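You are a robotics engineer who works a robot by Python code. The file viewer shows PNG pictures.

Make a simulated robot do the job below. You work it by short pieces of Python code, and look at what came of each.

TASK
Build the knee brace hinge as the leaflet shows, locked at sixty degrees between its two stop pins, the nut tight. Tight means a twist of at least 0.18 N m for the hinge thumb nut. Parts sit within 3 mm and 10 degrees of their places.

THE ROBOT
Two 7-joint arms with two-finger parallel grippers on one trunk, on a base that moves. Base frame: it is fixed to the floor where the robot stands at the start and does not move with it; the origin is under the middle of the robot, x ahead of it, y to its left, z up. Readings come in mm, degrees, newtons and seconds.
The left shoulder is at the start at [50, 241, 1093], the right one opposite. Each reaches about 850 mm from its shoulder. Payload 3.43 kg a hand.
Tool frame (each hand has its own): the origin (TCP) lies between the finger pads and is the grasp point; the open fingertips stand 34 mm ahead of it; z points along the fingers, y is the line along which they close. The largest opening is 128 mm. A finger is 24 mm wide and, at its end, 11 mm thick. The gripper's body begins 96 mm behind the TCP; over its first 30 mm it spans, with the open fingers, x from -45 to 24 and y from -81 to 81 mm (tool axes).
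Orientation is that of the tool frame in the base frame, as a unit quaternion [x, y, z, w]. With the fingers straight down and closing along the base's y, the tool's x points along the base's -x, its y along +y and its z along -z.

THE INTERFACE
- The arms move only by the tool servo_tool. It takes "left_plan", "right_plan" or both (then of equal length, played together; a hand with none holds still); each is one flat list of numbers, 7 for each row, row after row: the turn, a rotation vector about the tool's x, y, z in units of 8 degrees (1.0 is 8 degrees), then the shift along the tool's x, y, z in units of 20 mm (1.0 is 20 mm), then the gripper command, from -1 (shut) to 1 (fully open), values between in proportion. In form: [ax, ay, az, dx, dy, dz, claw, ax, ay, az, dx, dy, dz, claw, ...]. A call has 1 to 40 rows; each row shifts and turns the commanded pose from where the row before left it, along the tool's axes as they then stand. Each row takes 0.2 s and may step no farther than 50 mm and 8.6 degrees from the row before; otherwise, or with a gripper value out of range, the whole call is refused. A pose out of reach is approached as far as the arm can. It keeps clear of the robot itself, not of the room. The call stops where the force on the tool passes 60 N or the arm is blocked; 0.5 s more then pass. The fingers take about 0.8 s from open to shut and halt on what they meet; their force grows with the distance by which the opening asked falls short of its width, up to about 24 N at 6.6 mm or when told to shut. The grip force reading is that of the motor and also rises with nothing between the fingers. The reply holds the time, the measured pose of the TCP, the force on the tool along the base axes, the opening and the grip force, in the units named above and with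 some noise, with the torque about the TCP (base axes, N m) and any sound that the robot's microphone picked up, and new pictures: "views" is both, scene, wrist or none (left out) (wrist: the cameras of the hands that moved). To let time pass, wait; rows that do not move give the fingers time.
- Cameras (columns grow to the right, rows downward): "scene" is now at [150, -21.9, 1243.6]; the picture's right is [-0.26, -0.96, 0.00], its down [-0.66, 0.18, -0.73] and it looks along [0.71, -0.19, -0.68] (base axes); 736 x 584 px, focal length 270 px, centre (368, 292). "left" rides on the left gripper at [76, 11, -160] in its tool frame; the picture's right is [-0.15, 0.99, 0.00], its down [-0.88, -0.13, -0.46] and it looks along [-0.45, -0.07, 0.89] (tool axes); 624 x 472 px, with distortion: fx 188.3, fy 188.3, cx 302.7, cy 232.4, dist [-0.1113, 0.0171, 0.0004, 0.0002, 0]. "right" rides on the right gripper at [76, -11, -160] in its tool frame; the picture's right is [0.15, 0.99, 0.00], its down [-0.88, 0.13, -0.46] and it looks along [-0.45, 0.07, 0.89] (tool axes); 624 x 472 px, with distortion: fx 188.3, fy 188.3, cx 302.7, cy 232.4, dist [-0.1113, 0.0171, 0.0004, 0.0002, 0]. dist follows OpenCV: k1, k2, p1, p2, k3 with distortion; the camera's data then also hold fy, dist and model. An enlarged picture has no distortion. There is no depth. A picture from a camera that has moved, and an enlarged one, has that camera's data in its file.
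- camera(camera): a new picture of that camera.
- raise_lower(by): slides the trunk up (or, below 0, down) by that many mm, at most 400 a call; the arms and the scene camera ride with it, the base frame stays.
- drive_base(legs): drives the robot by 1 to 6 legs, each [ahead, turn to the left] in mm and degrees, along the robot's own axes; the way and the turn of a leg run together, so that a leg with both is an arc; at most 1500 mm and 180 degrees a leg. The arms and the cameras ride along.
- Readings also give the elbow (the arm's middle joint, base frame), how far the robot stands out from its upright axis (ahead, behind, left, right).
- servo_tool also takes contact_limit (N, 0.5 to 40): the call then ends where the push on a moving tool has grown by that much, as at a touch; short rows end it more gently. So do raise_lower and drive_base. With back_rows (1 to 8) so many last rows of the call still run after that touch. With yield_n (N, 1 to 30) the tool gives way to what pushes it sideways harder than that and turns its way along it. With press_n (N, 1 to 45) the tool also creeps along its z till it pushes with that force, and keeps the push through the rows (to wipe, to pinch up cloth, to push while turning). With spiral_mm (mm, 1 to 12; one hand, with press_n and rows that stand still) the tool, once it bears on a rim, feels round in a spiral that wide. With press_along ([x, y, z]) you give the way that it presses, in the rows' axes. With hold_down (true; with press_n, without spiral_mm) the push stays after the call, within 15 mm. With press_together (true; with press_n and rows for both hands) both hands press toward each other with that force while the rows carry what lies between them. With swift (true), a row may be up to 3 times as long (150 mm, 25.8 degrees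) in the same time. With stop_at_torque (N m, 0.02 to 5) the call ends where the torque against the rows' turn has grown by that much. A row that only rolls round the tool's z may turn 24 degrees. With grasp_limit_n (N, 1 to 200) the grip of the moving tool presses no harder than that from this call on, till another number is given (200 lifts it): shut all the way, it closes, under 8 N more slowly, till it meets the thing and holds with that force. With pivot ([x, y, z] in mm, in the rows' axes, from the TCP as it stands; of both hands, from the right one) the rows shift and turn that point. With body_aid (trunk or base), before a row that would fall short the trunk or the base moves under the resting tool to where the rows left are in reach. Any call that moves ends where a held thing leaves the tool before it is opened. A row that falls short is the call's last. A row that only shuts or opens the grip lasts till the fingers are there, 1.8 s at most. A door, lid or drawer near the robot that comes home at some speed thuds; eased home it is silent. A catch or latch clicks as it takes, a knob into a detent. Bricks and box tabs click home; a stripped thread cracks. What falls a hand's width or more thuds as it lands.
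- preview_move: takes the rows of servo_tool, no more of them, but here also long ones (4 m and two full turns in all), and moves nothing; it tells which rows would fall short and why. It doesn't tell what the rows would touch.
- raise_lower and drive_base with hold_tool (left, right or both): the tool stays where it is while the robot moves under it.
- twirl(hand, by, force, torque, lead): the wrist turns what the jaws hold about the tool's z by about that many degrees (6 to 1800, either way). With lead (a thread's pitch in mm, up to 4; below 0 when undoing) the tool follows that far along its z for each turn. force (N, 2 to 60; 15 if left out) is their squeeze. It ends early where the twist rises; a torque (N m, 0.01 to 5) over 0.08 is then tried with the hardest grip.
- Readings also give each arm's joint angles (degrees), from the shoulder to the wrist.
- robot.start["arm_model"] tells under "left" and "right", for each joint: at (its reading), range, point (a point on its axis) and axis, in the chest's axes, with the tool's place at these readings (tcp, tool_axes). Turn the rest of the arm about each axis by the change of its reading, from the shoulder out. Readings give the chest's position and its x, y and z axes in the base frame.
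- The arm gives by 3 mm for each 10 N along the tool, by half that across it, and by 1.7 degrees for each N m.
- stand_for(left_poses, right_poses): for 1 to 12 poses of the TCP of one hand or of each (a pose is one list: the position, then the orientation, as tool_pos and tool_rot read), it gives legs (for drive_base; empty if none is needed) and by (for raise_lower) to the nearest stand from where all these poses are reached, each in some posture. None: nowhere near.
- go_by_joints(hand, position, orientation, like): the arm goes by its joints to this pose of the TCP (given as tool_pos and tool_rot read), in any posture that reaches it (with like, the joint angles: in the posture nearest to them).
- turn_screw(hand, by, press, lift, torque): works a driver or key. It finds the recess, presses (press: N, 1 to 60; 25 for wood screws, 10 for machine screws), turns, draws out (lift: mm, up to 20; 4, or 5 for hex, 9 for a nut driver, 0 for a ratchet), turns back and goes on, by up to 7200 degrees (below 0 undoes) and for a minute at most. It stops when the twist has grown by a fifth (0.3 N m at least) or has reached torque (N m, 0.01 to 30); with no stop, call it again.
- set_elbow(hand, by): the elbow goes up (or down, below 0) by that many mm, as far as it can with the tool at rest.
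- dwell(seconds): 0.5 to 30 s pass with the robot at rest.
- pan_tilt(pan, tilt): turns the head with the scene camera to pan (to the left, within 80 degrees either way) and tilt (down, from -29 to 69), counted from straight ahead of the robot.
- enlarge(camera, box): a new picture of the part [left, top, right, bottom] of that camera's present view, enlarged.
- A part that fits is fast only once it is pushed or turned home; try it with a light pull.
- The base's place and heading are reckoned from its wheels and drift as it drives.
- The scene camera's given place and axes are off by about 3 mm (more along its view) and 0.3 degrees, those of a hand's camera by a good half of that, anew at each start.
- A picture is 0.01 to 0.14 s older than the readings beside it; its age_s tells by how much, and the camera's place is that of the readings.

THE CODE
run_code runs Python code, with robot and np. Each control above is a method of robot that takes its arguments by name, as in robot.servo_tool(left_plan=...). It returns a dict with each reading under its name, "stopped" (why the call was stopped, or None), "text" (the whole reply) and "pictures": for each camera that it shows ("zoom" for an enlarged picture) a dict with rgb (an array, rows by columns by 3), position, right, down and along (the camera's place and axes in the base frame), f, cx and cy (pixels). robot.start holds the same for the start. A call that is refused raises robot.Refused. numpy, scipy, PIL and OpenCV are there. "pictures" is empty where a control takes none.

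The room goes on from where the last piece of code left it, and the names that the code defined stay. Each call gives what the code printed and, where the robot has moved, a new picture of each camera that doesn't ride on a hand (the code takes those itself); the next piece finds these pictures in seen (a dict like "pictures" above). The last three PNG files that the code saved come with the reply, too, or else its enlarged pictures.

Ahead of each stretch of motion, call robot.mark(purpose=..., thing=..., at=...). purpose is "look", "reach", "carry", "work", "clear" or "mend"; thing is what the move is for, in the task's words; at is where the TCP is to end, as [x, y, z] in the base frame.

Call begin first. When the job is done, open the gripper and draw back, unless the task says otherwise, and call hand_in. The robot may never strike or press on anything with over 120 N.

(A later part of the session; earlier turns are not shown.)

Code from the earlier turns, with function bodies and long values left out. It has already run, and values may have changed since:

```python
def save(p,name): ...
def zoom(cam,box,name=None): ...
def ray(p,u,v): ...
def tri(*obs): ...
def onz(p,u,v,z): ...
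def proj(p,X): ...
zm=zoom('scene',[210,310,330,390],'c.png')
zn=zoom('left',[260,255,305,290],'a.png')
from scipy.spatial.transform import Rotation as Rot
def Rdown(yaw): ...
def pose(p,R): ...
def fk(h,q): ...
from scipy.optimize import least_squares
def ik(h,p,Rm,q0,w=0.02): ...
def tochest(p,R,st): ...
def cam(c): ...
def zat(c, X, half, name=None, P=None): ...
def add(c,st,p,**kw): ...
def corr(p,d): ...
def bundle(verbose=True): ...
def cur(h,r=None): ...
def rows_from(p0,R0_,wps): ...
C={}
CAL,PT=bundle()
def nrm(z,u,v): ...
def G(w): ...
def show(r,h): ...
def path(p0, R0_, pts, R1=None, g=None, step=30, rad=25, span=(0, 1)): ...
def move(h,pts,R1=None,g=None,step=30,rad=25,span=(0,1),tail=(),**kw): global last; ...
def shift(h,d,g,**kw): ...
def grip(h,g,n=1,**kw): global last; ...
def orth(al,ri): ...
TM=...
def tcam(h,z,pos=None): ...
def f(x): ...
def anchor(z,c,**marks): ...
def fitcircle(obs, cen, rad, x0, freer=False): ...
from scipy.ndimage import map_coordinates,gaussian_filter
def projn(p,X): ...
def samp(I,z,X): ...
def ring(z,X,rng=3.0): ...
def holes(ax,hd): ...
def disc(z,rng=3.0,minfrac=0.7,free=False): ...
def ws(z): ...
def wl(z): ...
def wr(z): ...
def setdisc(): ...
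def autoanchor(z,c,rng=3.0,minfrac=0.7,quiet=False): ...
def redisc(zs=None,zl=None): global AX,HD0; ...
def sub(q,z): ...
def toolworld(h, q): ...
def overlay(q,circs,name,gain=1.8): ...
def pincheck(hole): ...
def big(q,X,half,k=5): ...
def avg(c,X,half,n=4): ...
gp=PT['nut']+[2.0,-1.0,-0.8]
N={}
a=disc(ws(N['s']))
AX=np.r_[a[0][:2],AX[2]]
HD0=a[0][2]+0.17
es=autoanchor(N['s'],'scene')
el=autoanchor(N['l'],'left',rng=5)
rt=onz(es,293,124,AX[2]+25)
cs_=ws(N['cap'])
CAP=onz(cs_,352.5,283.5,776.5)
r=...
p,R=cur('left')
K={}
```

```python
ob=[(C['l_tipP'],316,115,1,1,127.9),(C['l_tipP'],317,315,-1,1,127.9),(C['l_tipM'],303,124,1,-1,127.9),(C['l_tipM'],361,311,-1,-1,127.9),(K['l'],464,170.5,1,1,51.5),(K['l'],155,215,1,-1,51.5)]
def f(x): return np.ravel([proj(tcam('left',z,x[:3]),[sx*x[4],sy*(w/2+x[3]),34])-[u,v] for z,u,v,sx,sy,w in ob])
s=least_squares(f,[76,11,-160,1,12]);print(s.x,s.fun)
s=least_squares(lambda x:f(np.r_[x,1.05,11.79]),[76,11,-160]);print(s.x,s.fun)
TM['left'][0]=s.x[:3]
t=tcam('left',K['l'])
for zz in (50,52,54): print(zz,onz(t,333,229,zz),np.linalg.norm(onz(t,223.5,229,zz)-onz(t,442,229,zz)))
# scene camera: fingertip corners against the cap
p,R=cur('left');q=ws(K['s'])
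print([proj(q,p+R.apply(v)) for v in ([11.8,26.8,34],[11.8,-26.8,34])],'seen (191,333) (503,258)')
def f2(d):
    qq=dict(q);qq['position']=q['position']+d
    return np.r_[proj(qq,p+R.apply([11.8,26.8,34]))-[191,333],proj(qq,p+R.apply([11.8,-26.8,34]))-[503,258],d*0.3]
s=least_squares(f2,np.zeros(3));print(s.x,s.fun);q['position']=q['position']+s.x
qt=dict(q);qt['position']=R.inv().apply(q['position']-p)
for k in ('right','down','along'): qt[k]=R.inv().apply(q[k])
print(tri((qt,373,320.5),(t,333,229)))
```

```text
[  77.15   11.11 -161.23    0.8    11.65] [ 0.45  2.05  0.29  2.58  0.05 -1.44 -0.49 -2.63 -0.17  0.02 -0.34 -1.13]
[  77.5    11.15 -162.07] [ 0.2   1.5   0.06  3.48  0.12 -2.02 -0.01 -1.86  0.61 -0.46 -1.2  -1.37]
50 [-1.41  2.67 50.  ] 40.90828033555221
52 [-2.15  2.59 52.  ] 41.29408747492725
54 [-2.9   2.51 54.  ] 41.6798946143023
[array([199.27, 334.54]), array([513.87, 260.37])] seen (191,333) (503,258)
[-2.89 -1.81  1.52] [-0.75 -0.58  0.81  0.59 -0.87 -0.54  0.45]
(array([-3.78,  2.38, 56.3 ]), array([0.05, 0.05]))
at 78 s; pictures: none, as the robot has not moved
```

```python
p,R=cur('left')
r=move('left',[p+R.apply([-2.2,1.4,10]),p+R.apply([-2.2,1.4,26.3])],None,G(50),step=8,rad=3,contact_limit=3)
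p,R=cur('left')
K['l']=zat('left',p+R.apply([0,0,32]),44,'a.png');K['s']=zat('scene',p+R.apply([0,0,32]),26,'b.png')
```

```text
stopped: None | pos [802.3, 28.2, 800.0] rot [0.045, 0.999, 0.0, 0.0] F [-0.2, 0.3, -0.1] T [-0.01, -0.02, 0.02] w 51.5 g 0.1 q [87.4, 11.7, -97.1, 42.6, -86.0, 83.0, -144.6] chest [164.6, -13.3, 1086.9] t 79.1
    left joints allow a turn about the tool's z of: [20.0, -320.0]
at 79 s; pictures: scene, a.png, b.png
```

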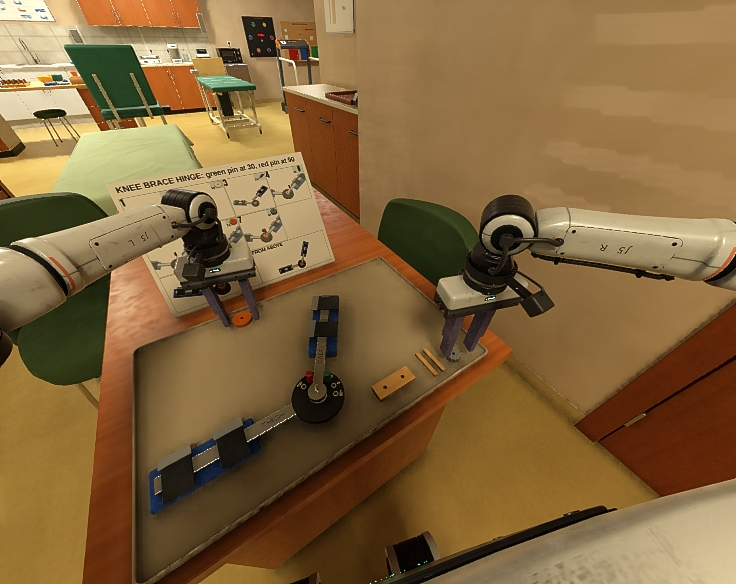

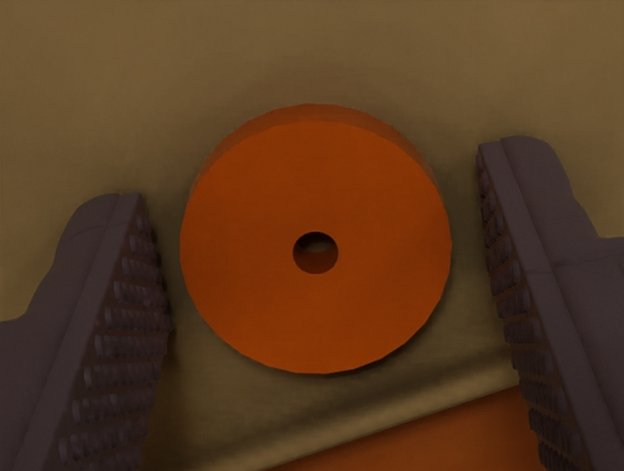

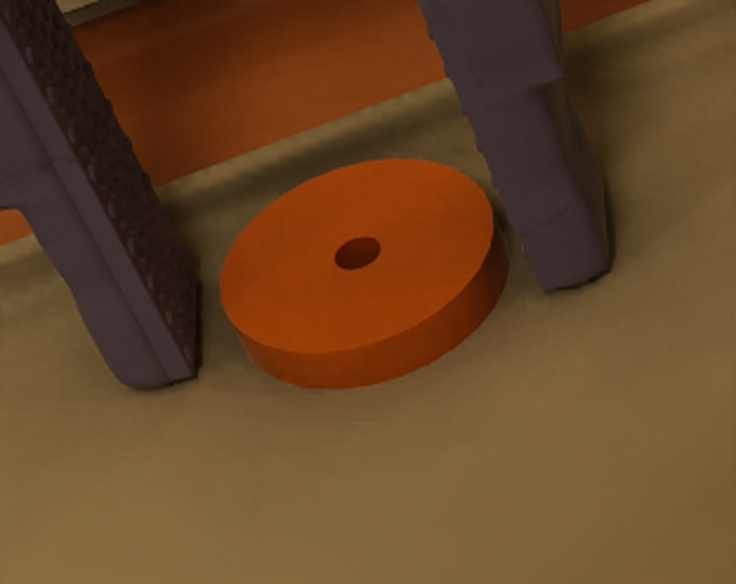

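```python
r=grip('left',-1)
p,R=cur('left');K['l0']=zat('left',p+R.apply([0,0,32]),44)
tp=AX+[1.7,0,0]
robot.mark(purpose='carry',thing='orange cap',at=[float(tp[0]),float(tp[1]),831])
Rt=Rdown(-22)
w=path(p,R,[[p[0],p[1],862],[tp[0],tp[1],875],[tp[0],tp[1],862]],Rt,-1,step=34,rad=25,span=(0.2,0.9))
w+=[(w[-1][0]+[0,0,-z],Rt,-1) for z in (2,3,3.5)]
r=robot.servo_tool(left_plan=rows_from(p,R,w));last=r;show(r,'left')
p,R=cur('left')
K['l']=zat('left',p+R.apply([0,0,50]),52,'a.png');K['s']=zat('scene',AX+[0,0,22],36,'b.png');K['r']=zat('right',AX+[0,0,22],34,'c.png')
```

```text
stopped: None | pos [802.1, 28.5, 800.0] rot [0.045, 0.999, 0.0, 0.0] F [0.1, -0.1, 0.7] T [-0.01, 0.04, 0.03] w 40.3 g 24.0 q [87.4, 11.8, -97.1, 42.9, -86.0, 83.0, -144.5] chest [164.6, -13.3, 1086.9] t 80.2
    left_mean force: [-0.01, -0.06, -0.06]
    right_mean force: [0.18, -0.09, 0.0]
    left joints allow a turn about the tool's z of: [20.0, -320.0]
stopped: None | pos [549.2, -76.7, 857.9] rot [0.19, 0.982, -0.002, -0.001] F [0.1, 0.4, -0.6] T [0.01, -0.03, -0.02] w 40.3 g 24.1 q [95.9, 14.8, -95.3, 102.1, -85.2, 84.9, -105.4] chest [164.6, -13.2, 1087.4] t 83.9
    left joints allow a turn about the tool's z of: [60.0, -280.0]
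at 84 s; pictures: scene, a.png, b.png, c.png
```

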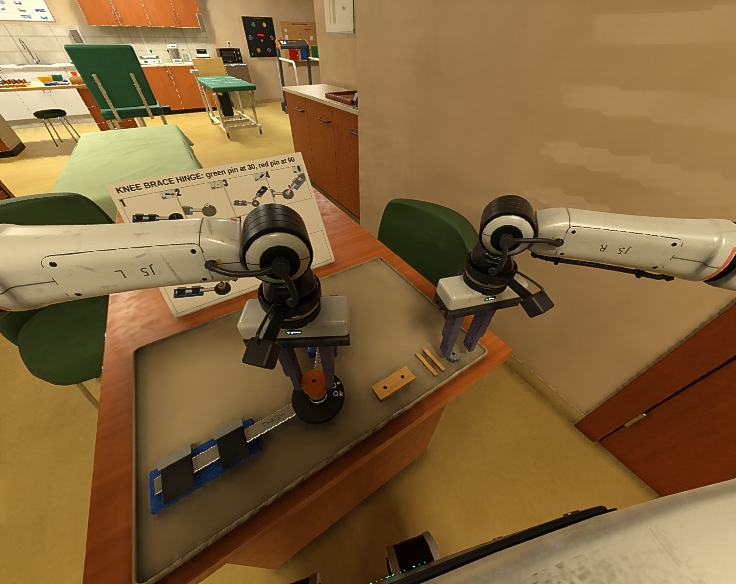

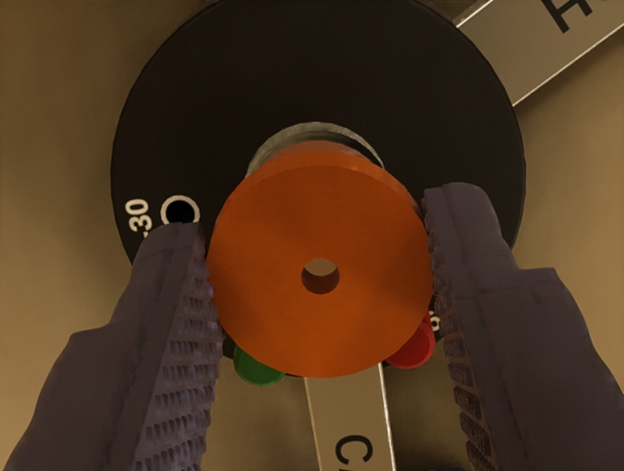

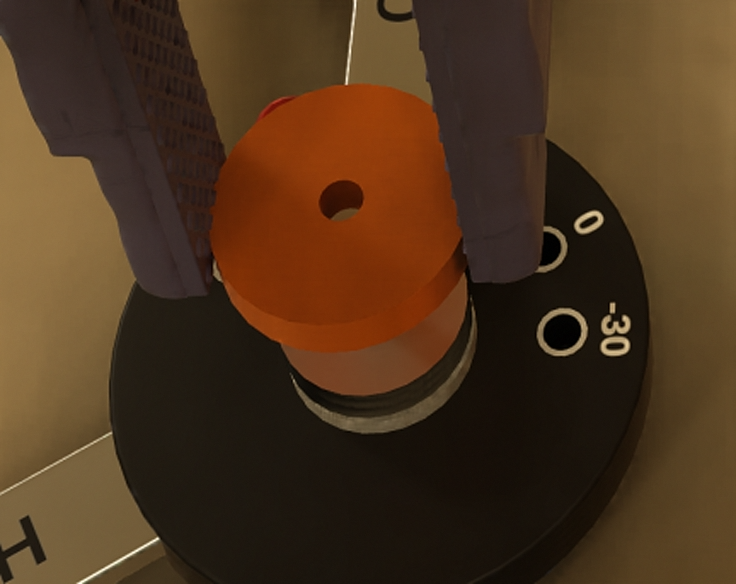

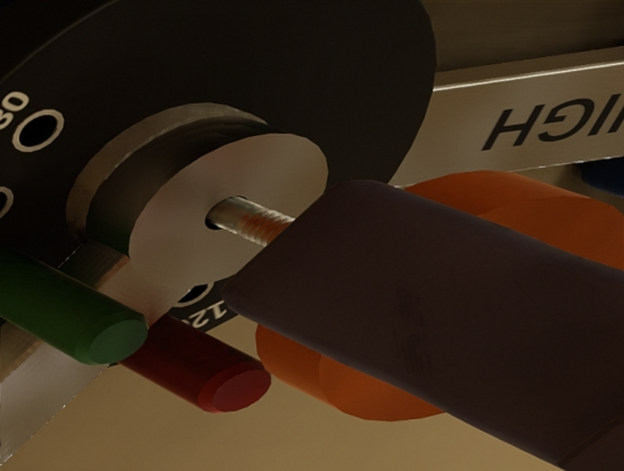

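```python
PT['gtop']=onz(es,485,119,AX[2]+25);PT['rtop']=rt
print('disc radius',[round(float(np.linalg.norm((onz(es,*x,AX[2])-AX)[:2])),2) for x in [(102,400),(160,240),(620,205),(673,330)]])
RD=float(np.mean([np.linalg.norm((onz(es,*x,AX[2])-AX)[:2]) for x in [(102,400),(673,330)]]))
def anchor2(z,c,marks,rim=(),sig=1.5):
    q=corr(z,CAL[c])
    def f(d):
        qq=dict(q);qq['position']=q['position']+d
        return np.r_[np.ravel([(proj(qq,PT[n])-uv)/z['f']*((PT[n]-qq['position'])@qq['along'])/0.12 for n,uv in marks.items()]),[(np.linalg.norm((onz(qq,u,v,AX[2])-AX)[:2])-RD)/0.15 for u,v in rim],d/sig]
    s=least_squares(f,np.zeros(3));q['position']=q['position']+s.x;print(c,'shift',s.x,'res',s.fun[:-3]*0.12);return q
es2=autoanchor(K['s'],'scene')
el2=anchor2(K['l'],'left',dict(hm30=(180.3,213)),rim=[(111,180),(525,170)])
er2=anchor2(K['r'],'right',dict(hm30=(38.5,130),gtop=(118.5,342),rtop=(241.5,391)))
x,res=fitcircle([(er2,[(319,365),(380,421),(545,196)])],[(es2,341.7,200.5),(el2,320.7,276)],21,AX+[0,0,47]);print(x-AX,res)
print(fitcircle([(er2,[(256,330),(480,170),(430,177)]),(es2,[(335,351),(420,325),(250,320)])],[],21,AX+[0,0,38])[0]-AX)
pw,Rw=toolworld('left',el2);CAPT=Rw.T@(x-pw);print(CAPT,pw-p,Rw[:,2],onz(tcam('left',K['l']),320.7,276,CAPT[2]))
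RSH=er2['position']-corr(K['r'],CAL['right'])['position']
```

```text
disc radius [45.46, 45.42, 43.87, 45.73]
scene ['hm30'] shift [ 0.09 -0.15  0.06] maxres 0.00
left shift [-0.44  0.75  2.83] res [ 0.02  0.01 -0.08 -0.06]
right shift [ 1.9   3.42 -4.  ] res [ 0.55 -0.04 -0.21 -0.19 -0.31  0.22]
[ 0.85  0.46 45.47] [-0.17 -0.28  0.   -0.35  0.04  0.52 -0.12]
[ 0.5  -0.08 36.92]
[ 0.71 -0.08 26.94] [-1.94  1.7   1.59] [-0.01 -0.   -1.  ] [ 0.44 -0.04 26.94]
at 84 s; pictures: none, as the robot has not moved
```

```python
r=shift('left',[-0.2,-0.5,-3.0],-1,step=2)
p,R=cur('left')
K['l']=zat('left',p+R.apply([0,0,50]),52,'a.png');K['s']=zat('scene',AX+[0,0,22],36,'b.png');K['r']=zat('right',AX+[0,0,22],34,'c.png')
```

```text
stopped: None | pos [549.5, -76.1, 855.9] rot [0.19, 0.982, -0.002, -0.001] F [-0.1, 0.2, 0.4] T [0.05, -0.02, -0.01] w 40.3 g 24.1 q [95.7, 14.8, -95.5, 102.1, -85.4, 84.7, -105.4] chest [164.6, -13.3, 1087.4] t 84.8
    left joints allow a turn about the tool's z of: [60.0, -280.0]
at 85 s; pictures: scene, a.png, b.png, c.png
```

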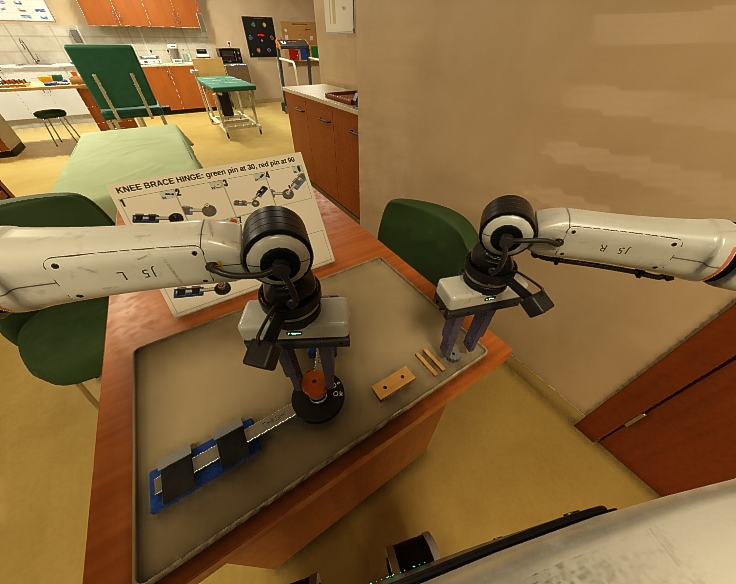

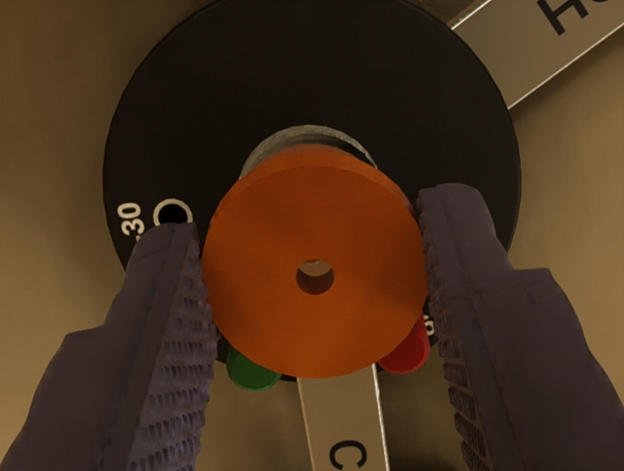

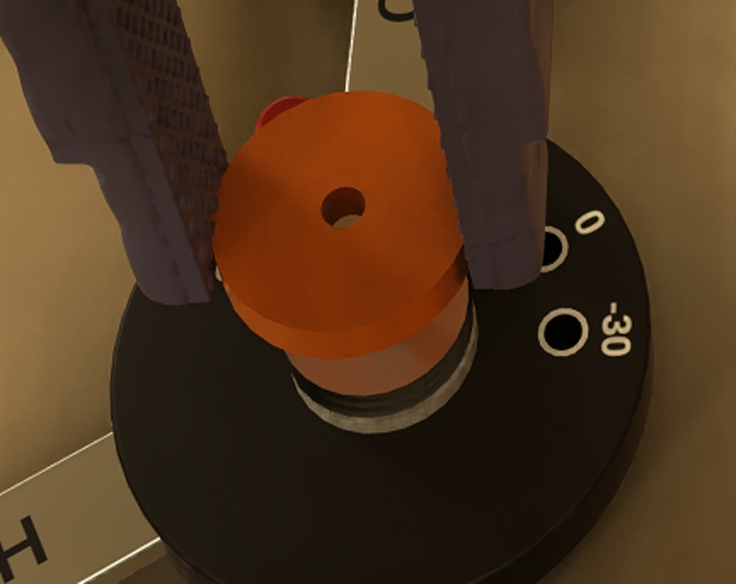

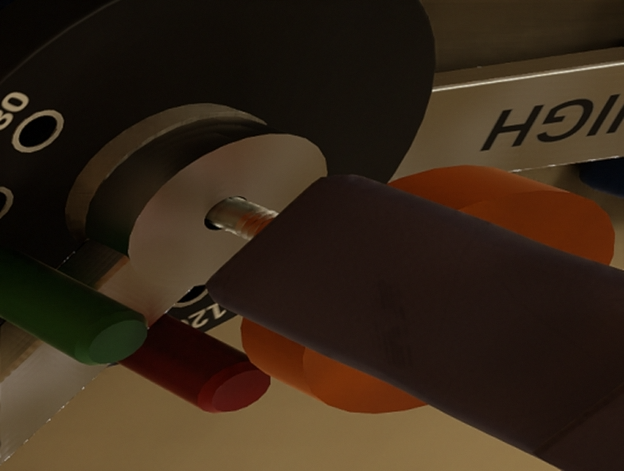

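```python
PT['eye']=onz(es,380.5,318,AX[2]+11.3);print(PT['eye']-AX)
es2=autoanchor(K['s'],'scene')
el2=anchor2(K['l'],'left',dict(hm30=(173.3,216.5)),rim=[(103.5,180),(521,175)])
er2=anchor2(K['r'],'right',dict(eye=(228,214),gtop=(118.5,342),rtop=(241.5,391),hm30=(38,130)))
x,res=fitcircle([],[(es2,343.7,206.7),(el2,315,277),(er2,456,301)],21,AX+[0,0,45]);print(x-AX,res)
zz=sub(el2,zat('left',p+R.apply([0,0,30]),20));overlay(zz,[(PT['bolt']-[0,0,1],3,(0,255,255))],'a.png')
d=AX-x
if np.linalg.norm(d[:2])<1.2:
    p,R=cur('left');a=p+[d[0]*.8,d[1]*.8,-0.5]
    w=[(a+[0,0,-z],R,-1) for z in (0,1,2,3,4.5,6.5,9,11.5,13.5,15)]
    r=robot.servo_tool(left_plan=rows_from(p,R,w),contact_limit=4);last=r;show(r,'left')
    p,R=cur('left')
    K['l']=zat('left',p+R.apply([0,0,28]),30,'b.png');K['s']=zat('scene',AX+[0,0,22],30,'c.png')
```

```text
[ 0.23 -0.05 11.3 ]
scene ['hm30'] shift [ 0.13 -0.07  0.07] maxres 0.00
left shift [-0.31  1.1   2.7 ] res [ 0.03  0.   -0.09 -0.06]
right shift [ 1.75  3.23 -3.89] res [-0.02 -0.46 -0.23 -0.06 -0.37  0.34  0.64  0.17]
[ 0.76  0.45 42.91] [ 0.75  0.14  1.14 -0.35 -1.9   0.21]
stopped: None | pos [549.0, -76.7, 840.9] rot [0.19, 0.982, -0.002, -0.001] F [0.3, -0.6, -0.3] T [-0.01, -0.01, -0.02] w 40.3 g 24.2 q [94.3, 14.7, -96.7, 102.2, -87.1, 83.5, -105.1] chest [164.6, -13.3, 1087.4] t 87.2
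    left joints allow a turn about the tool's z of: [60.0, -280.0]
at 87 s; pictures: scene, a.png, b.png, c.png
```

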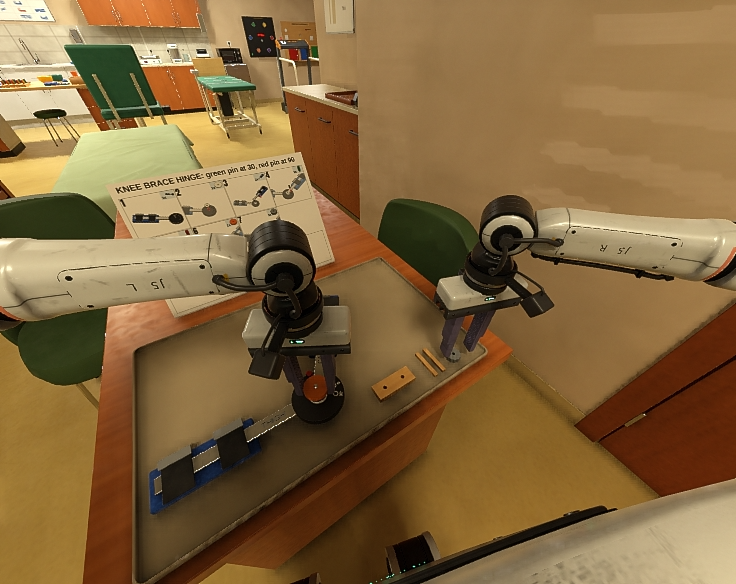

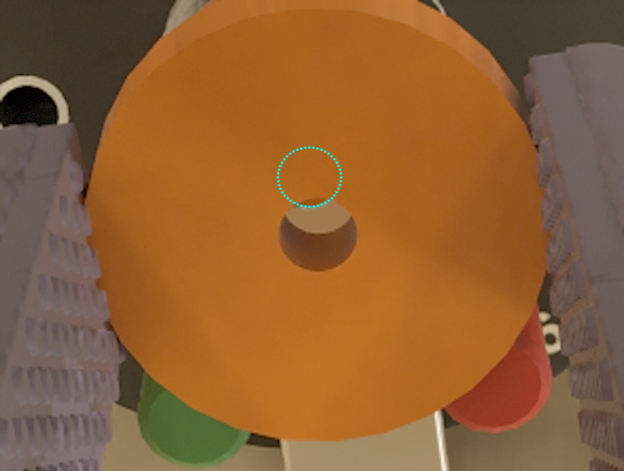

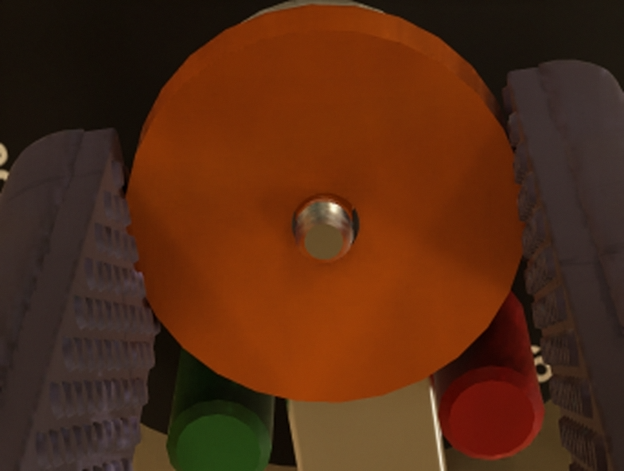

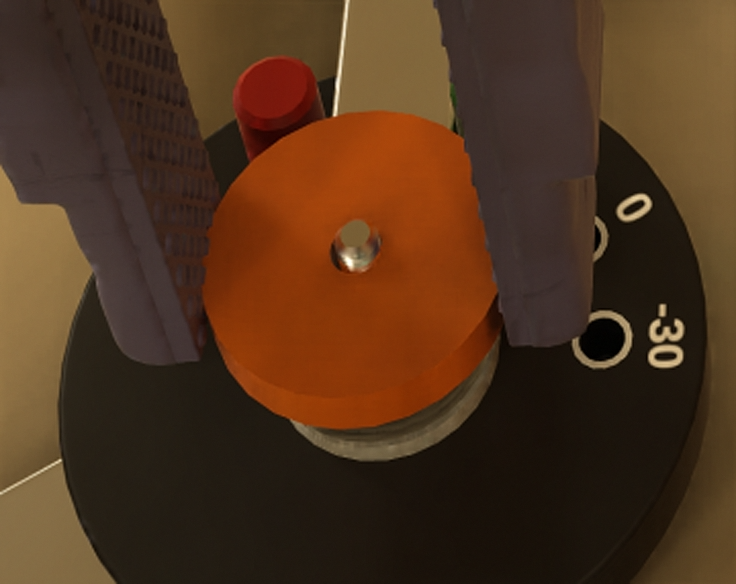

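```python
p,R=cur('left');a=p+[-0.1,-0.35,-0.5]
w=[(a+[0,0,-z],R,-1) for z in (0,1.5,3,4.5,6,7.2,8.3,9.3,10.2)]
r=robot.servo_tool(left_plan=rows_from(p,R,w),contact_limit=4);last=r;show(r,'left')
p,R=cur('left')
K['r']=zat('right',AX+[0,0,14],34,'a.png');K['l']=zat('left',p+R.apply([0,0,28]),40,'b.png');K['s']=zat('scene',AX+[0,0,16],30,'c.png')
```

```text
stopped: stopped in row 9 (left hand): the force on the tool changed by as much as was asked; the commanded pose now lies on the row's line, as far along as the tool got | pos [548.1, -76.8, 832.6] rot [0.19, 0.982, -0.002, -0.001] F [0.9, 0.3, 0.5] T [-0.03, -0.06, 0.01] w 40.3 g 23.4 q [93.5, 14.4, -97.3, 102.0, -88.0, 82.8, -105.0] chest [164.6, -13.3, 1087.4] t 89.8
    left joints allow a turn about the tool's z of: [60.0, -280.0]
    stopped in row 9 (left hand): the force on the tool changed by as much as was asked; the commanded pose now lies on the row's line, as far along as the tool got
at 90 s; pictures: scene, a.png, b.png, c.png
```

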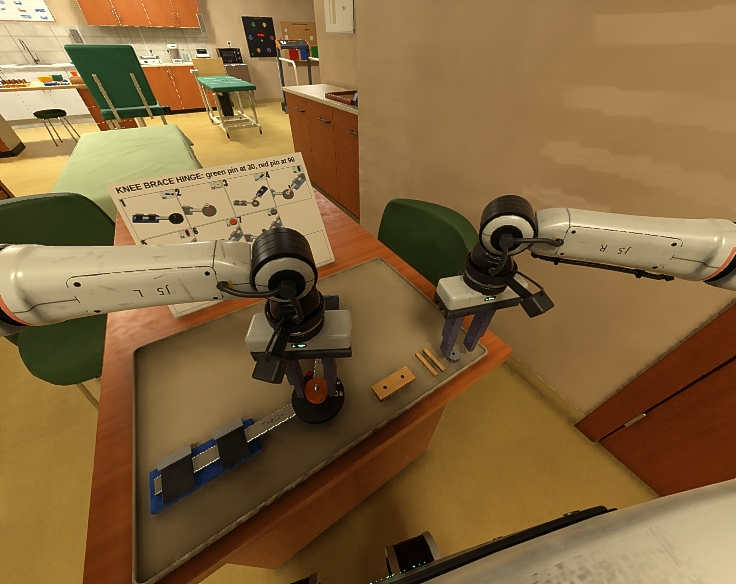

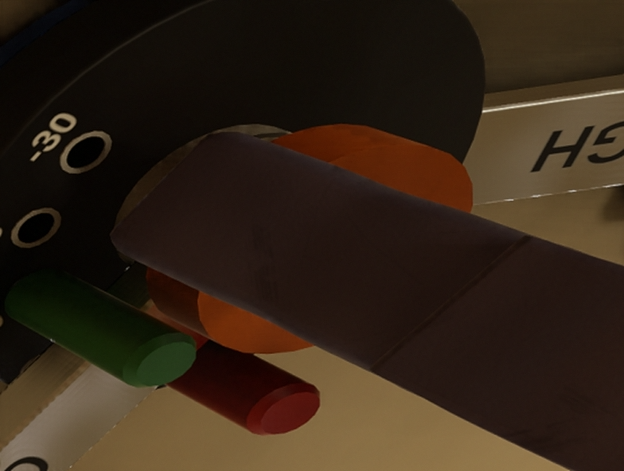

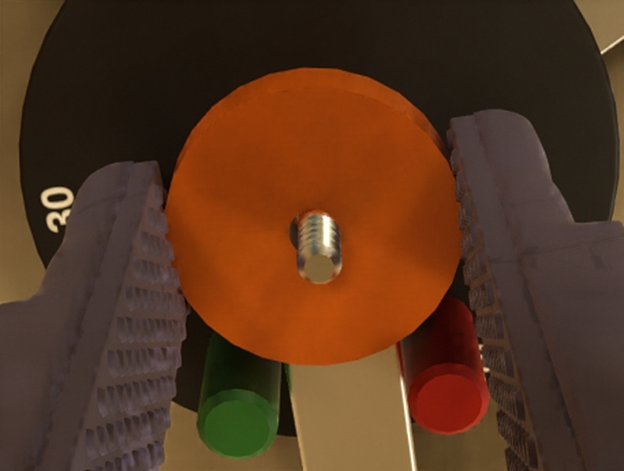

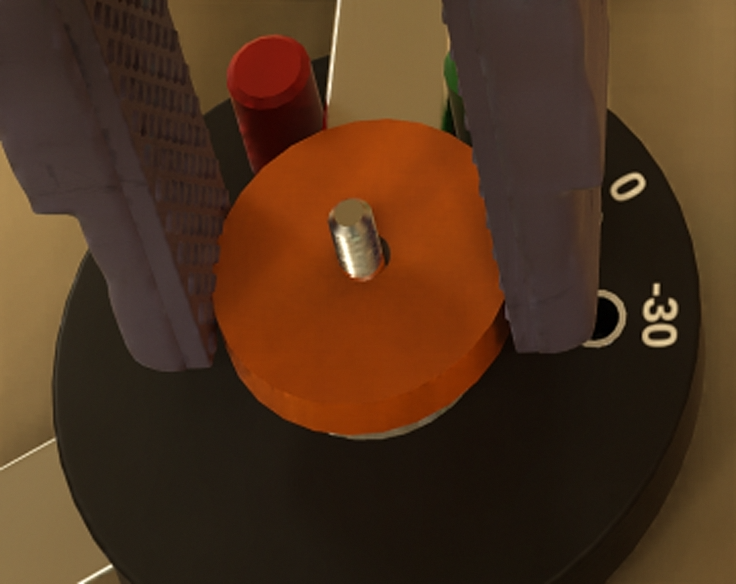

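```python
ub=np.array([np.cos(np.radians(HD0+180)),np.sin(np.radians(HD0+180)),0])
K['th']=zat('scene',AX+ub*180,75,'a.png')
zm_=corr(zm,CAL['scene'])
for z in (781,784):
    print(z,[(onz(zm_,*x,z)+[-1.6,-2.3,0]-AX)@ub for x in [(490,250),(367,289),(258,322),(126,365),(97,374),(75,440)]])
```

```text
781 [np.float64(121.55733834388987), np.float64(162.55159997992791), np.float64(197.40860359111983), np.float64(238.07369154774955), np.float64(246.76143771297836), np.float64(253.7650363741751)]
784 [np.float64(121.45191502588709), np.float64(162.1794180235496), np.float64(196.80959947841814), np.float64(237.21007080189455), np.float64(245.84128390017452), np.float64(252.79930861106632)]
at 90 s; pictures: a.png
```

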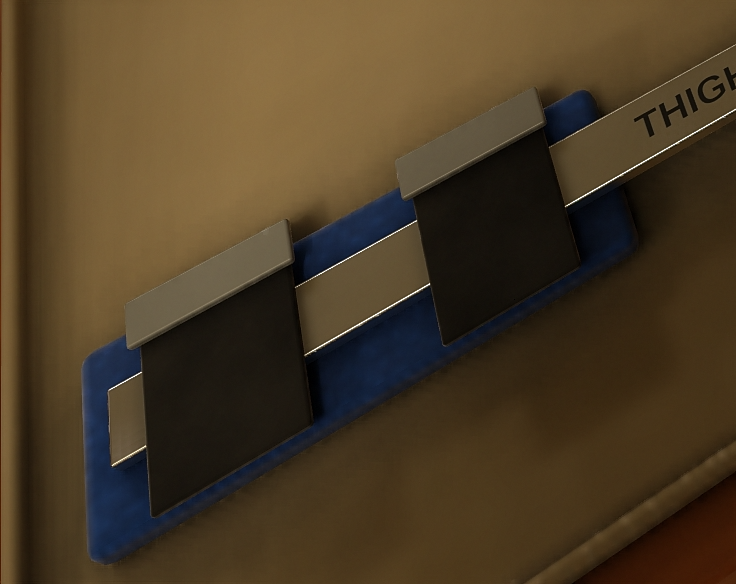

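```python
zq=dict(zm_);zq['position']=zq['position']+[-1.6,-2.3,0]
print(tri((ws(K['th']),151,513),(zq,131,408)),tri((ws(K['th']),312,420),(zq,264,370)))
robot.mark(purpose='clear',thing='orange cap',at=[548,-77,870])
r=grip('left',G(49),n=2)
hp=AX+ub*219+[2,-1.5,0]
robot.mark(purpose='reach',thing='thigh bar, to steady it',at=[float(hp[0]),float(hp[1]),816])
p,R=cur('left')
r=move('left',[[p[0],p[1],876],[hp[0],hp[1],866],[hp[0],hp[1],830]],Rdown(-15),lambda s:G(49) if s<0.35 else -1,step=32,rad=16,span=(0.2,0.9),tail=[-1])
K['l']=zat('left',AX+[0,0,16],36,'a.png');K['s']=zat('scene',AX+[0,0,16],34,'b.png');K['r']=zat('right',AX+[0,0,14],34,'c.png')
```

```text
(array([486.11, 157.85, 781.59]), array([2.03, 2.03])) (array([492.51, 119.39, 777.68]), array([2.2, 2.2]))
stopped: None | pos [547.6, -77.4, 832.6] rot [0.19, 0.982, -0.002, -0.001] F [0.2, -0.4, -0.7] T [0.02, 0.02, -0.01] w 49.1 g 0.1 q [93.4, 14.2, -97.3, 101.9, -88.0, 82.8, -104.9] chest [164.6, -13.3, 1087.4] t 90.9
    left_mean force: [0.44, 0.07, 0.15]
    right_mean force: [-0.02, -0.27, -0.35]
    left joints allow a turn about the tool's z of: [60.0, -280.0]
stopped: None | pos [517.6, 141.5, 829.4] rot [0.128, 0.992, 0.004, 0.002] F [0.2, -0.5, -0.1] T [-0.01, 0.0, 0.0] w 0.0 g 18.5 q [93.2, 58.4, -98.9, 134.2, -93.5, 84.6, -109.3] chest [164.2, -14.2, 1087.5] t 94.1
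    left joints allow a turn about the tool's z of: [60.0, -280.0]
at 94 s; pictures: scene, a.png, b.png, c.png
```

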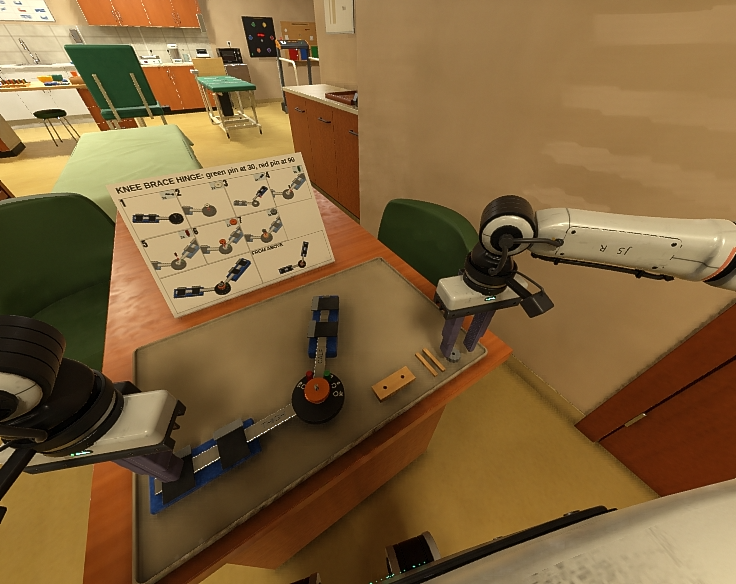

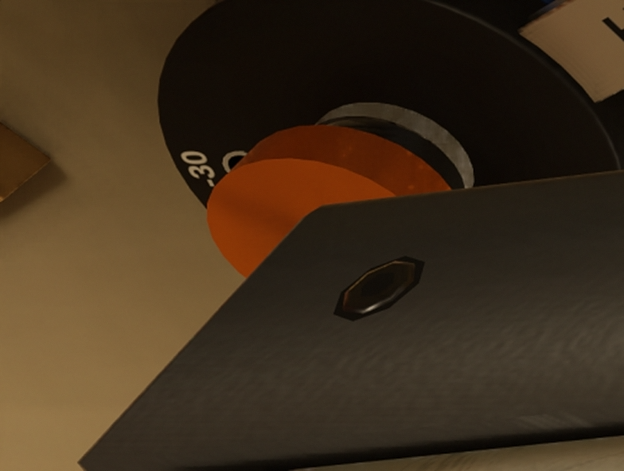

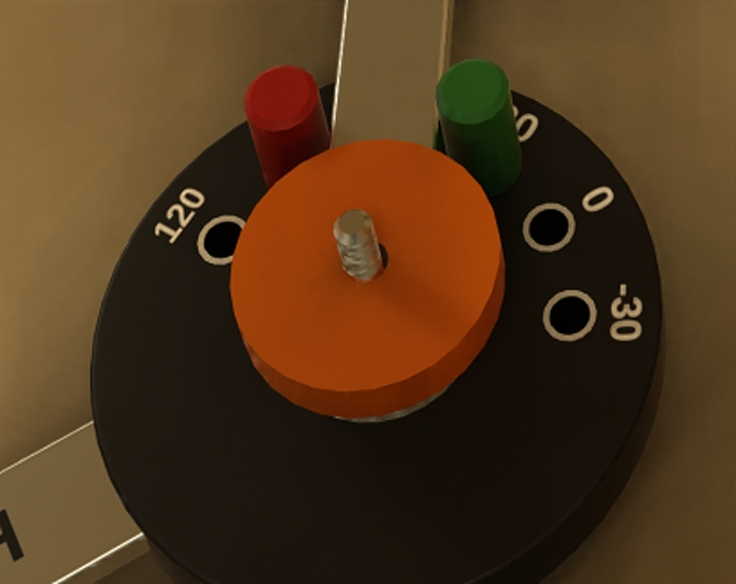

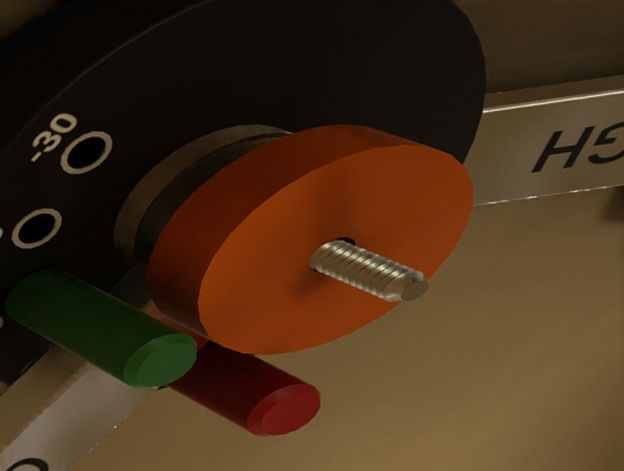

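```python
a=disc(ws(K['s']));print(a);AX=np.r_[a[0][:2],AX[2]];setdisc()
es2=anchor2(K['s'],'scene',dict(hm30=(569.5,315),h0=(549,227),bolt=(353.5,223)))
er2=anchor2(K['r'],'right',dict(hm30=(86.5,152),h0=(36.5,227),bolt=(415,290)))
x,res=fitcircle([(er2,[(198,310),(255,354),(473,200),(410,146)]),(es2,[(230,285),(380,140),(496,250),(345,391)])],[],21,AX+[0,0,20]);print('cap top',x-AX,res)
zz=sub(er2,zat('right',AX+[0,0,26],16,'a.png'))
hs=np.arange(21,30.5,0.05);dv=zz['position']-AX;dv[2]=0;dv/=np.linalg.norm(dv)
I=zz['rgb'].astype(float).mean(2)
for ang in (-30,0,30):
    dd=Rot.from_euler('z',ang,degrees=True).apply(dv)
    pr=samp(I,zz,AX+3*dd+np.outer(hs,[0,0,1]));pr-=gaussian_filter(pr,20)
    ps=np.arange(.7,3,.01);print(ang,ps[np.argmax([abs((pr*np.exp(2j*np.pi*hs/q)).sum()) for q in ps])])
p,R=cur('left')
r=move('left',[[p[0],p[1],820]],Rdown(12),-1,step=10)
robot.mark(purpose='work',thing='thigh bar, to steady it',at=[float(p[0]),float(p[1]),814])
r=grip('left',-1,n=8,press_n=10,hold_down=True)
p,R=cur('left')
K['l']=zat('left',AX+[0,0,22],36,'b.png');K['th']=zat('scene',AX+ub*190,75,'c.png')
```

```text
(array([545.46, -75.35, -82.51]), ['hm30', 'h0', 'h120'], np.float64(0.06076156190601978))
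scene shift [-0.11  0.09  0.29] res [ 0.07 -0.08 -0.01 -0.   -0.06  0.08]
right shift [ 1.9   4.05 -4.14] res [ 0.11 -0.06  0.08  0.27 -0.17 -0.21]
cap top [-0.05 -0.09 20.15] [-0.28 -0.38 -0.16 -0.46 -0.36 -0.04 -0.24 -0.03]
-30 0.9900000000000002
0 0.9800000000000002
30 1.4400000000000006
stopped: None | pos [518.3, 140.8, 819.6] rot [-0.104, 0.995, -0.002, -0.001] F [0.5, -0.6, 0.0] T [-0.01, -0.01, -0.01] w 0.0 g 18.5 q [91.1, 58.5, -99.4, 133.6, -95.3, 83.3, -83.1] chest [163.9, -13.8, 1092.3] t 95.4
    left joints allow a turn about the tool's z of: [90.0, -250.0]
stopped: None | pos [518.2, 140.9, 819.4] rot [-0.104, 0.995, -0.002, -0.001] F [-1.4, 2.0, 10.1] T [0.11, -0.01, 0.05] w 0.0 g 18.8 q [90.9, 58.6, -99.3, 133.6, -95.5, 83.3, -83.1] chest [163.6, -14.5, 1091.6] t 97.2
    left_mean force: [-1.13, 1.2, 9.41]
    right_mean force: [-0.01, -0.17, -0.01]
    left joints allow a turn about the tool's z of: [90.0, -250.0]
at 97 s; pictures: scene, a.png, b.png, c.png
```

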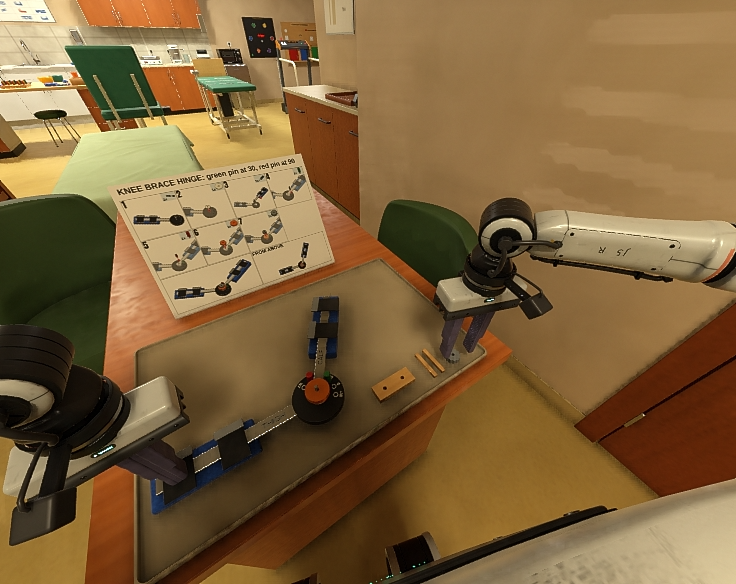

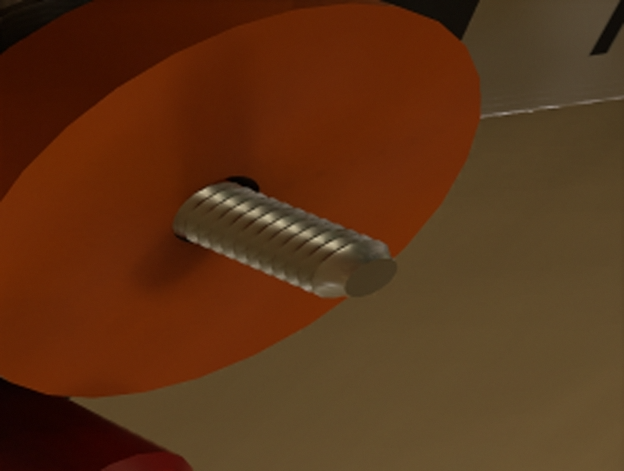

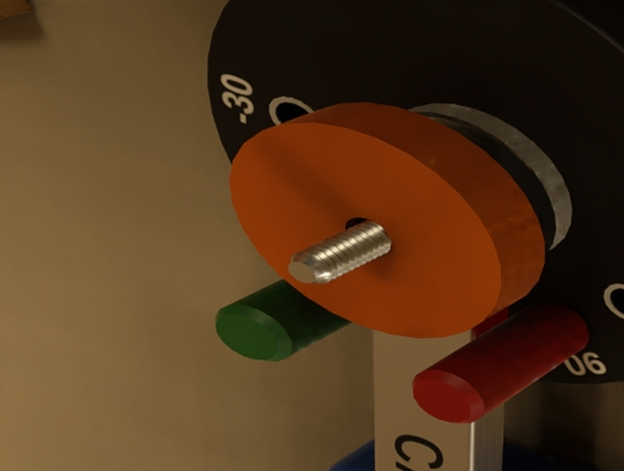

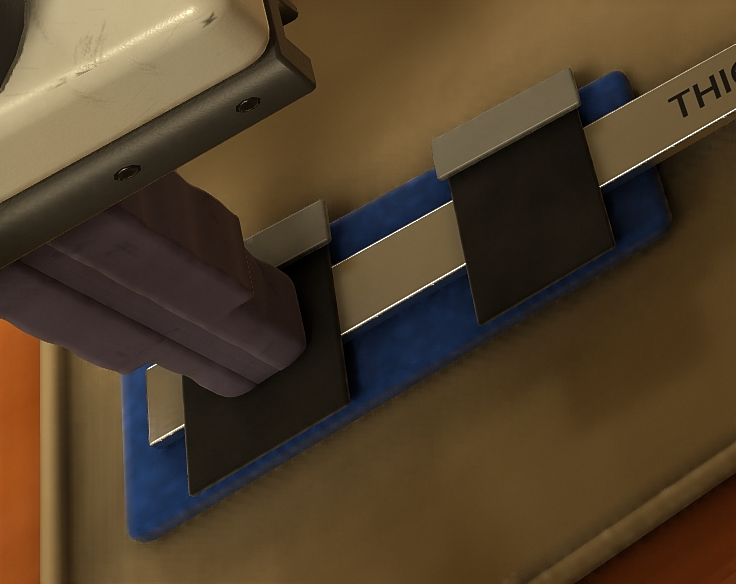

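```python
p,R=cur('right');print(p)
N['r']=zat('right',p+R.apply([0,0,46]),40,'a.png');N['s']=zat('scene',p+R.apply([0,0,42]),28,'b.png')
q=ws(N['s']);print([proj(q,p+R.apply(v)) for v in ([11.8,20.8,34],[11.8,-20.8,34],[-11.8,-20.8,34])],proj(q,PT['nut']))
```

```text
[ 517.2 -348.9  832. ]
[array([281.1 , 344.42]), array([534.38, 285.04]), array([455.21, 159.93])] [342.1  320.93]
at 97 s; pictures: a.png, b.png
```

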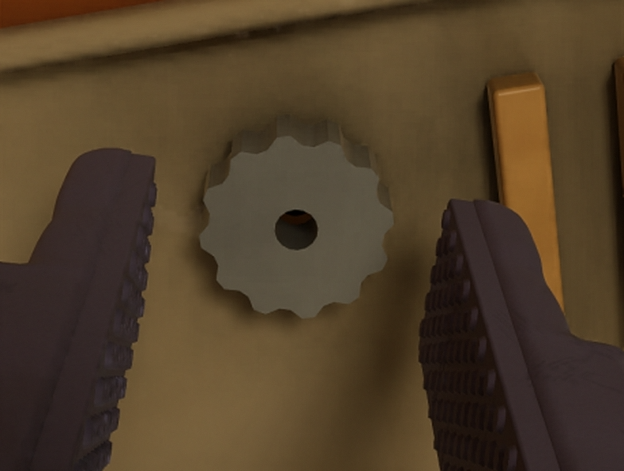

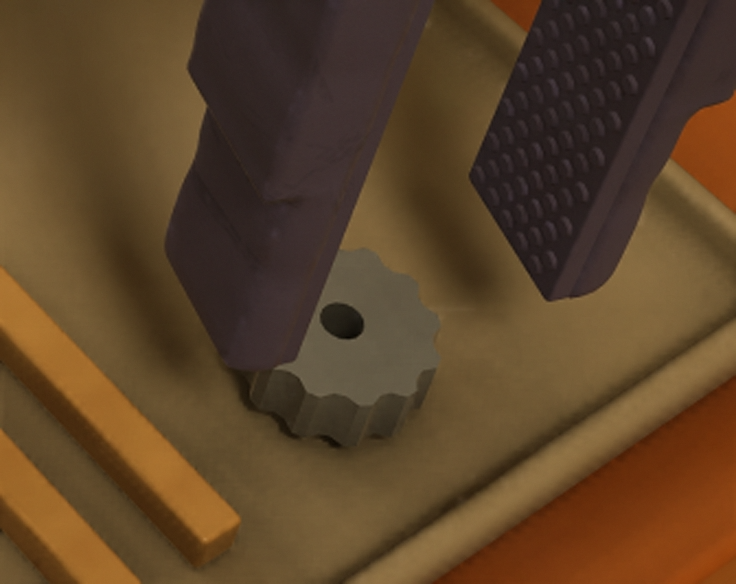

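```python
def totool(q,p,R,marks):
    q=dict(q)
    def f2(d):
        qq=dict(q);qq['position']=q['position']+d
        return np.r_[np.ravel([proj(qq,p+R.apply(v))-uv for v,uv in marks]),d*0.3]
    s=least_squares(f2,np.zeros(3));print('shift',s.x,s.fun[:-3]);q['position']=R.inv().apply(q['position']+s.x-p)
    for k in ('right','down','along'): q[k]=R.inv().apply(q[k])
    return q
qt=totool(ws(N['s']),p,R,[([11.8,20.85,34],(296,360)),([11.8,-20.85,34],(549,301)),([-11.8,-20.85,34],(469,177))])
t=tcam('right',N['r']);c,e=tri((qt,342,321),(t,296.3,230));print(c,e,'dia',np.linalg.norm(onz(t,199,240,c[2])-onz(t,393,219,c[2])))
print('lobe dir',np.degrees(np.arctan2(*(onz(t,393,219,c[2])-c)[[0,1]])))
r=move('right',[p+R.apply([c[0]*.7,c[1]*.7,8]),p+R.apply([c[0]*.7,c[1]*.7,c[2]-34+4.6])],None,G(36.5),step=8,rad=3,contact_limit=3)
p,R=cur('right')
N['r']=zat('right',p+R.apply([0,0,32]),36,'a.png');N['s']=zat('scene',p+R.apply([0,0,32]),28,'b.png')
```

```text
shift [1.7  2.26 3.29] [-0.1   0.75 -0.29  0.18  0.36 -1.01]
[-2.76  1.07 52.05] [0.13 0.13] dia 30.27619673316578
lobe dir 15.804316657835978
stopped: None | pos [517.3, -348.3, 807.8] rot [0.088, 0.996, 0.003, 0.005] F [0.6, 0.2, -0.8] T [-0.01, 0.01, 0.02] w 37.1 g 0.1 q [84.8, 61.6, -93.0, 115.6, -95.6, 83.7, -125.3] chest [163.7, -14.5, 1091.5] t 98.6
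    right joints allow a turn about the tool's z of: [290.0, -40.0]
at 99 s; pictures: scene, a.png, b.png
```

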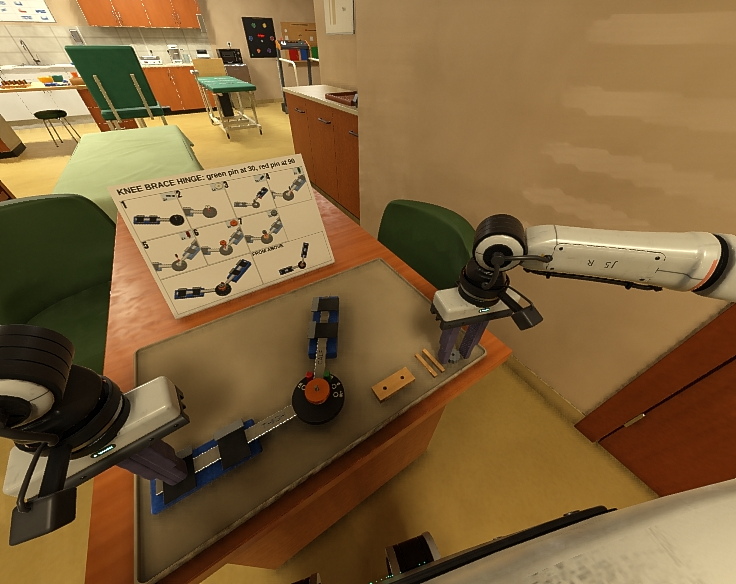

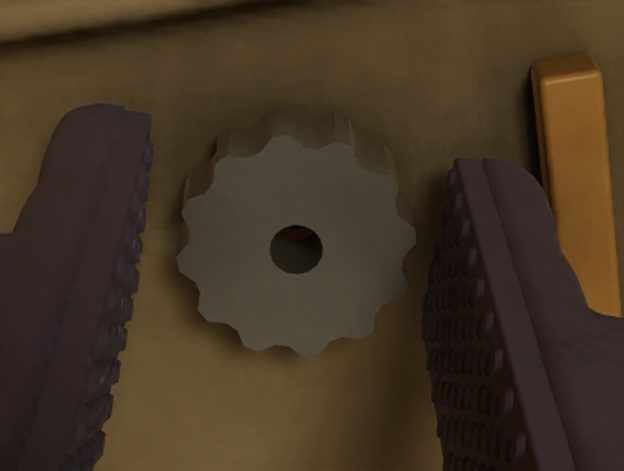

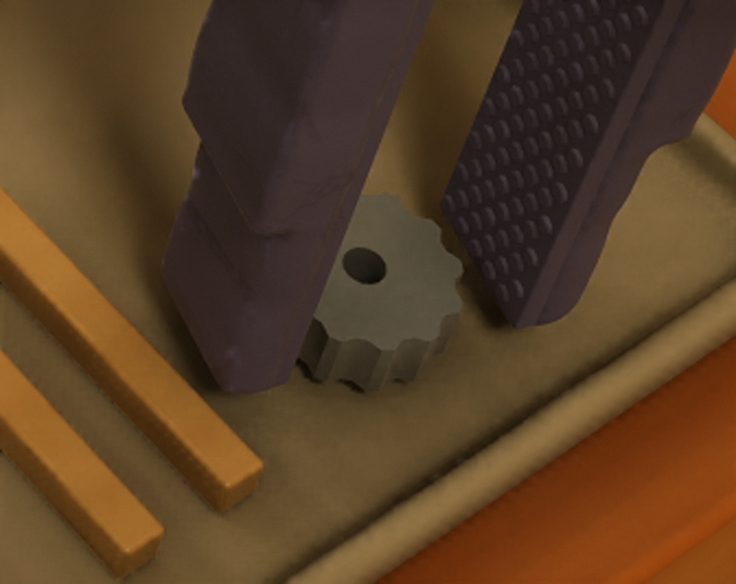

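```python
qt=totool(ws(N['s']),p,R,[([11.8,19.6,34],(284,383)),([11.8,-19.6,34],(518,328)),([-11.8,-19.6,34],(441,208))])
t=tcam('right',N['r']);c,e=tri((qt,364.7,265.5),(t,296.3,249.5));print(c,e,'dia',np.linalg.norm(onz(t,177,263,c[2])-onz(t,416,236,c[2])))
```

```text
shift [0.34 2.06 1.93] [ 1.34  1.66 -1.44  1.17  0.06 -2.96]
[-1.19  0.83 28.08] [0.08 0.08] dia 30.222787764625092
at 99 s; pictures: none, as the robot has not moved
```

```python
p,R=cur('right');a=p+R.apply([-1.1,0.6,-0.5])
r=robot.servo_tool(right_plan=rows_from(p,R,[(a,R,G(37)),(a,R,-1)]));last=r;show(r,'right')
p,R=cur('right')
N['r']=zat('right',p+R.apply([0,0,32]),36,'a.png');N['s']=zat('scene',p+R.apply([0,0,32]),28,'b.png')
N['sd']=zat('scene',AX+[0,0,16],34,'c.png')
print(disc(ws(N['sd'])),AX,last['left_force'])
```

```text
stopped: None | pos [520.4, -349.8, 808.4] rot [0.089, 0.996, 0.003, 0.005] F [0.3, 1.3, -0.4] T [-0.02, -0.02, 0.01] w 28.1 g 23.7 q [84.9, 61.4, -92.9, 115.2, -95.5, 83.8, -125.4] chest [163.7, -14.5, 1091.5] t 99.4
    right joints allow a turn about the tool's z of: [290.0, -40.0]
(array([545.52, -75.33, -82.59]), ['hm30', 'h0', 'h120'], np.float64(0.06650431932223455)) [545.46 -75.35 787.08] [-1.9, 1.5, 10.3]
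at 99 s; pictures: scene, a.png, b.png, c.png
```

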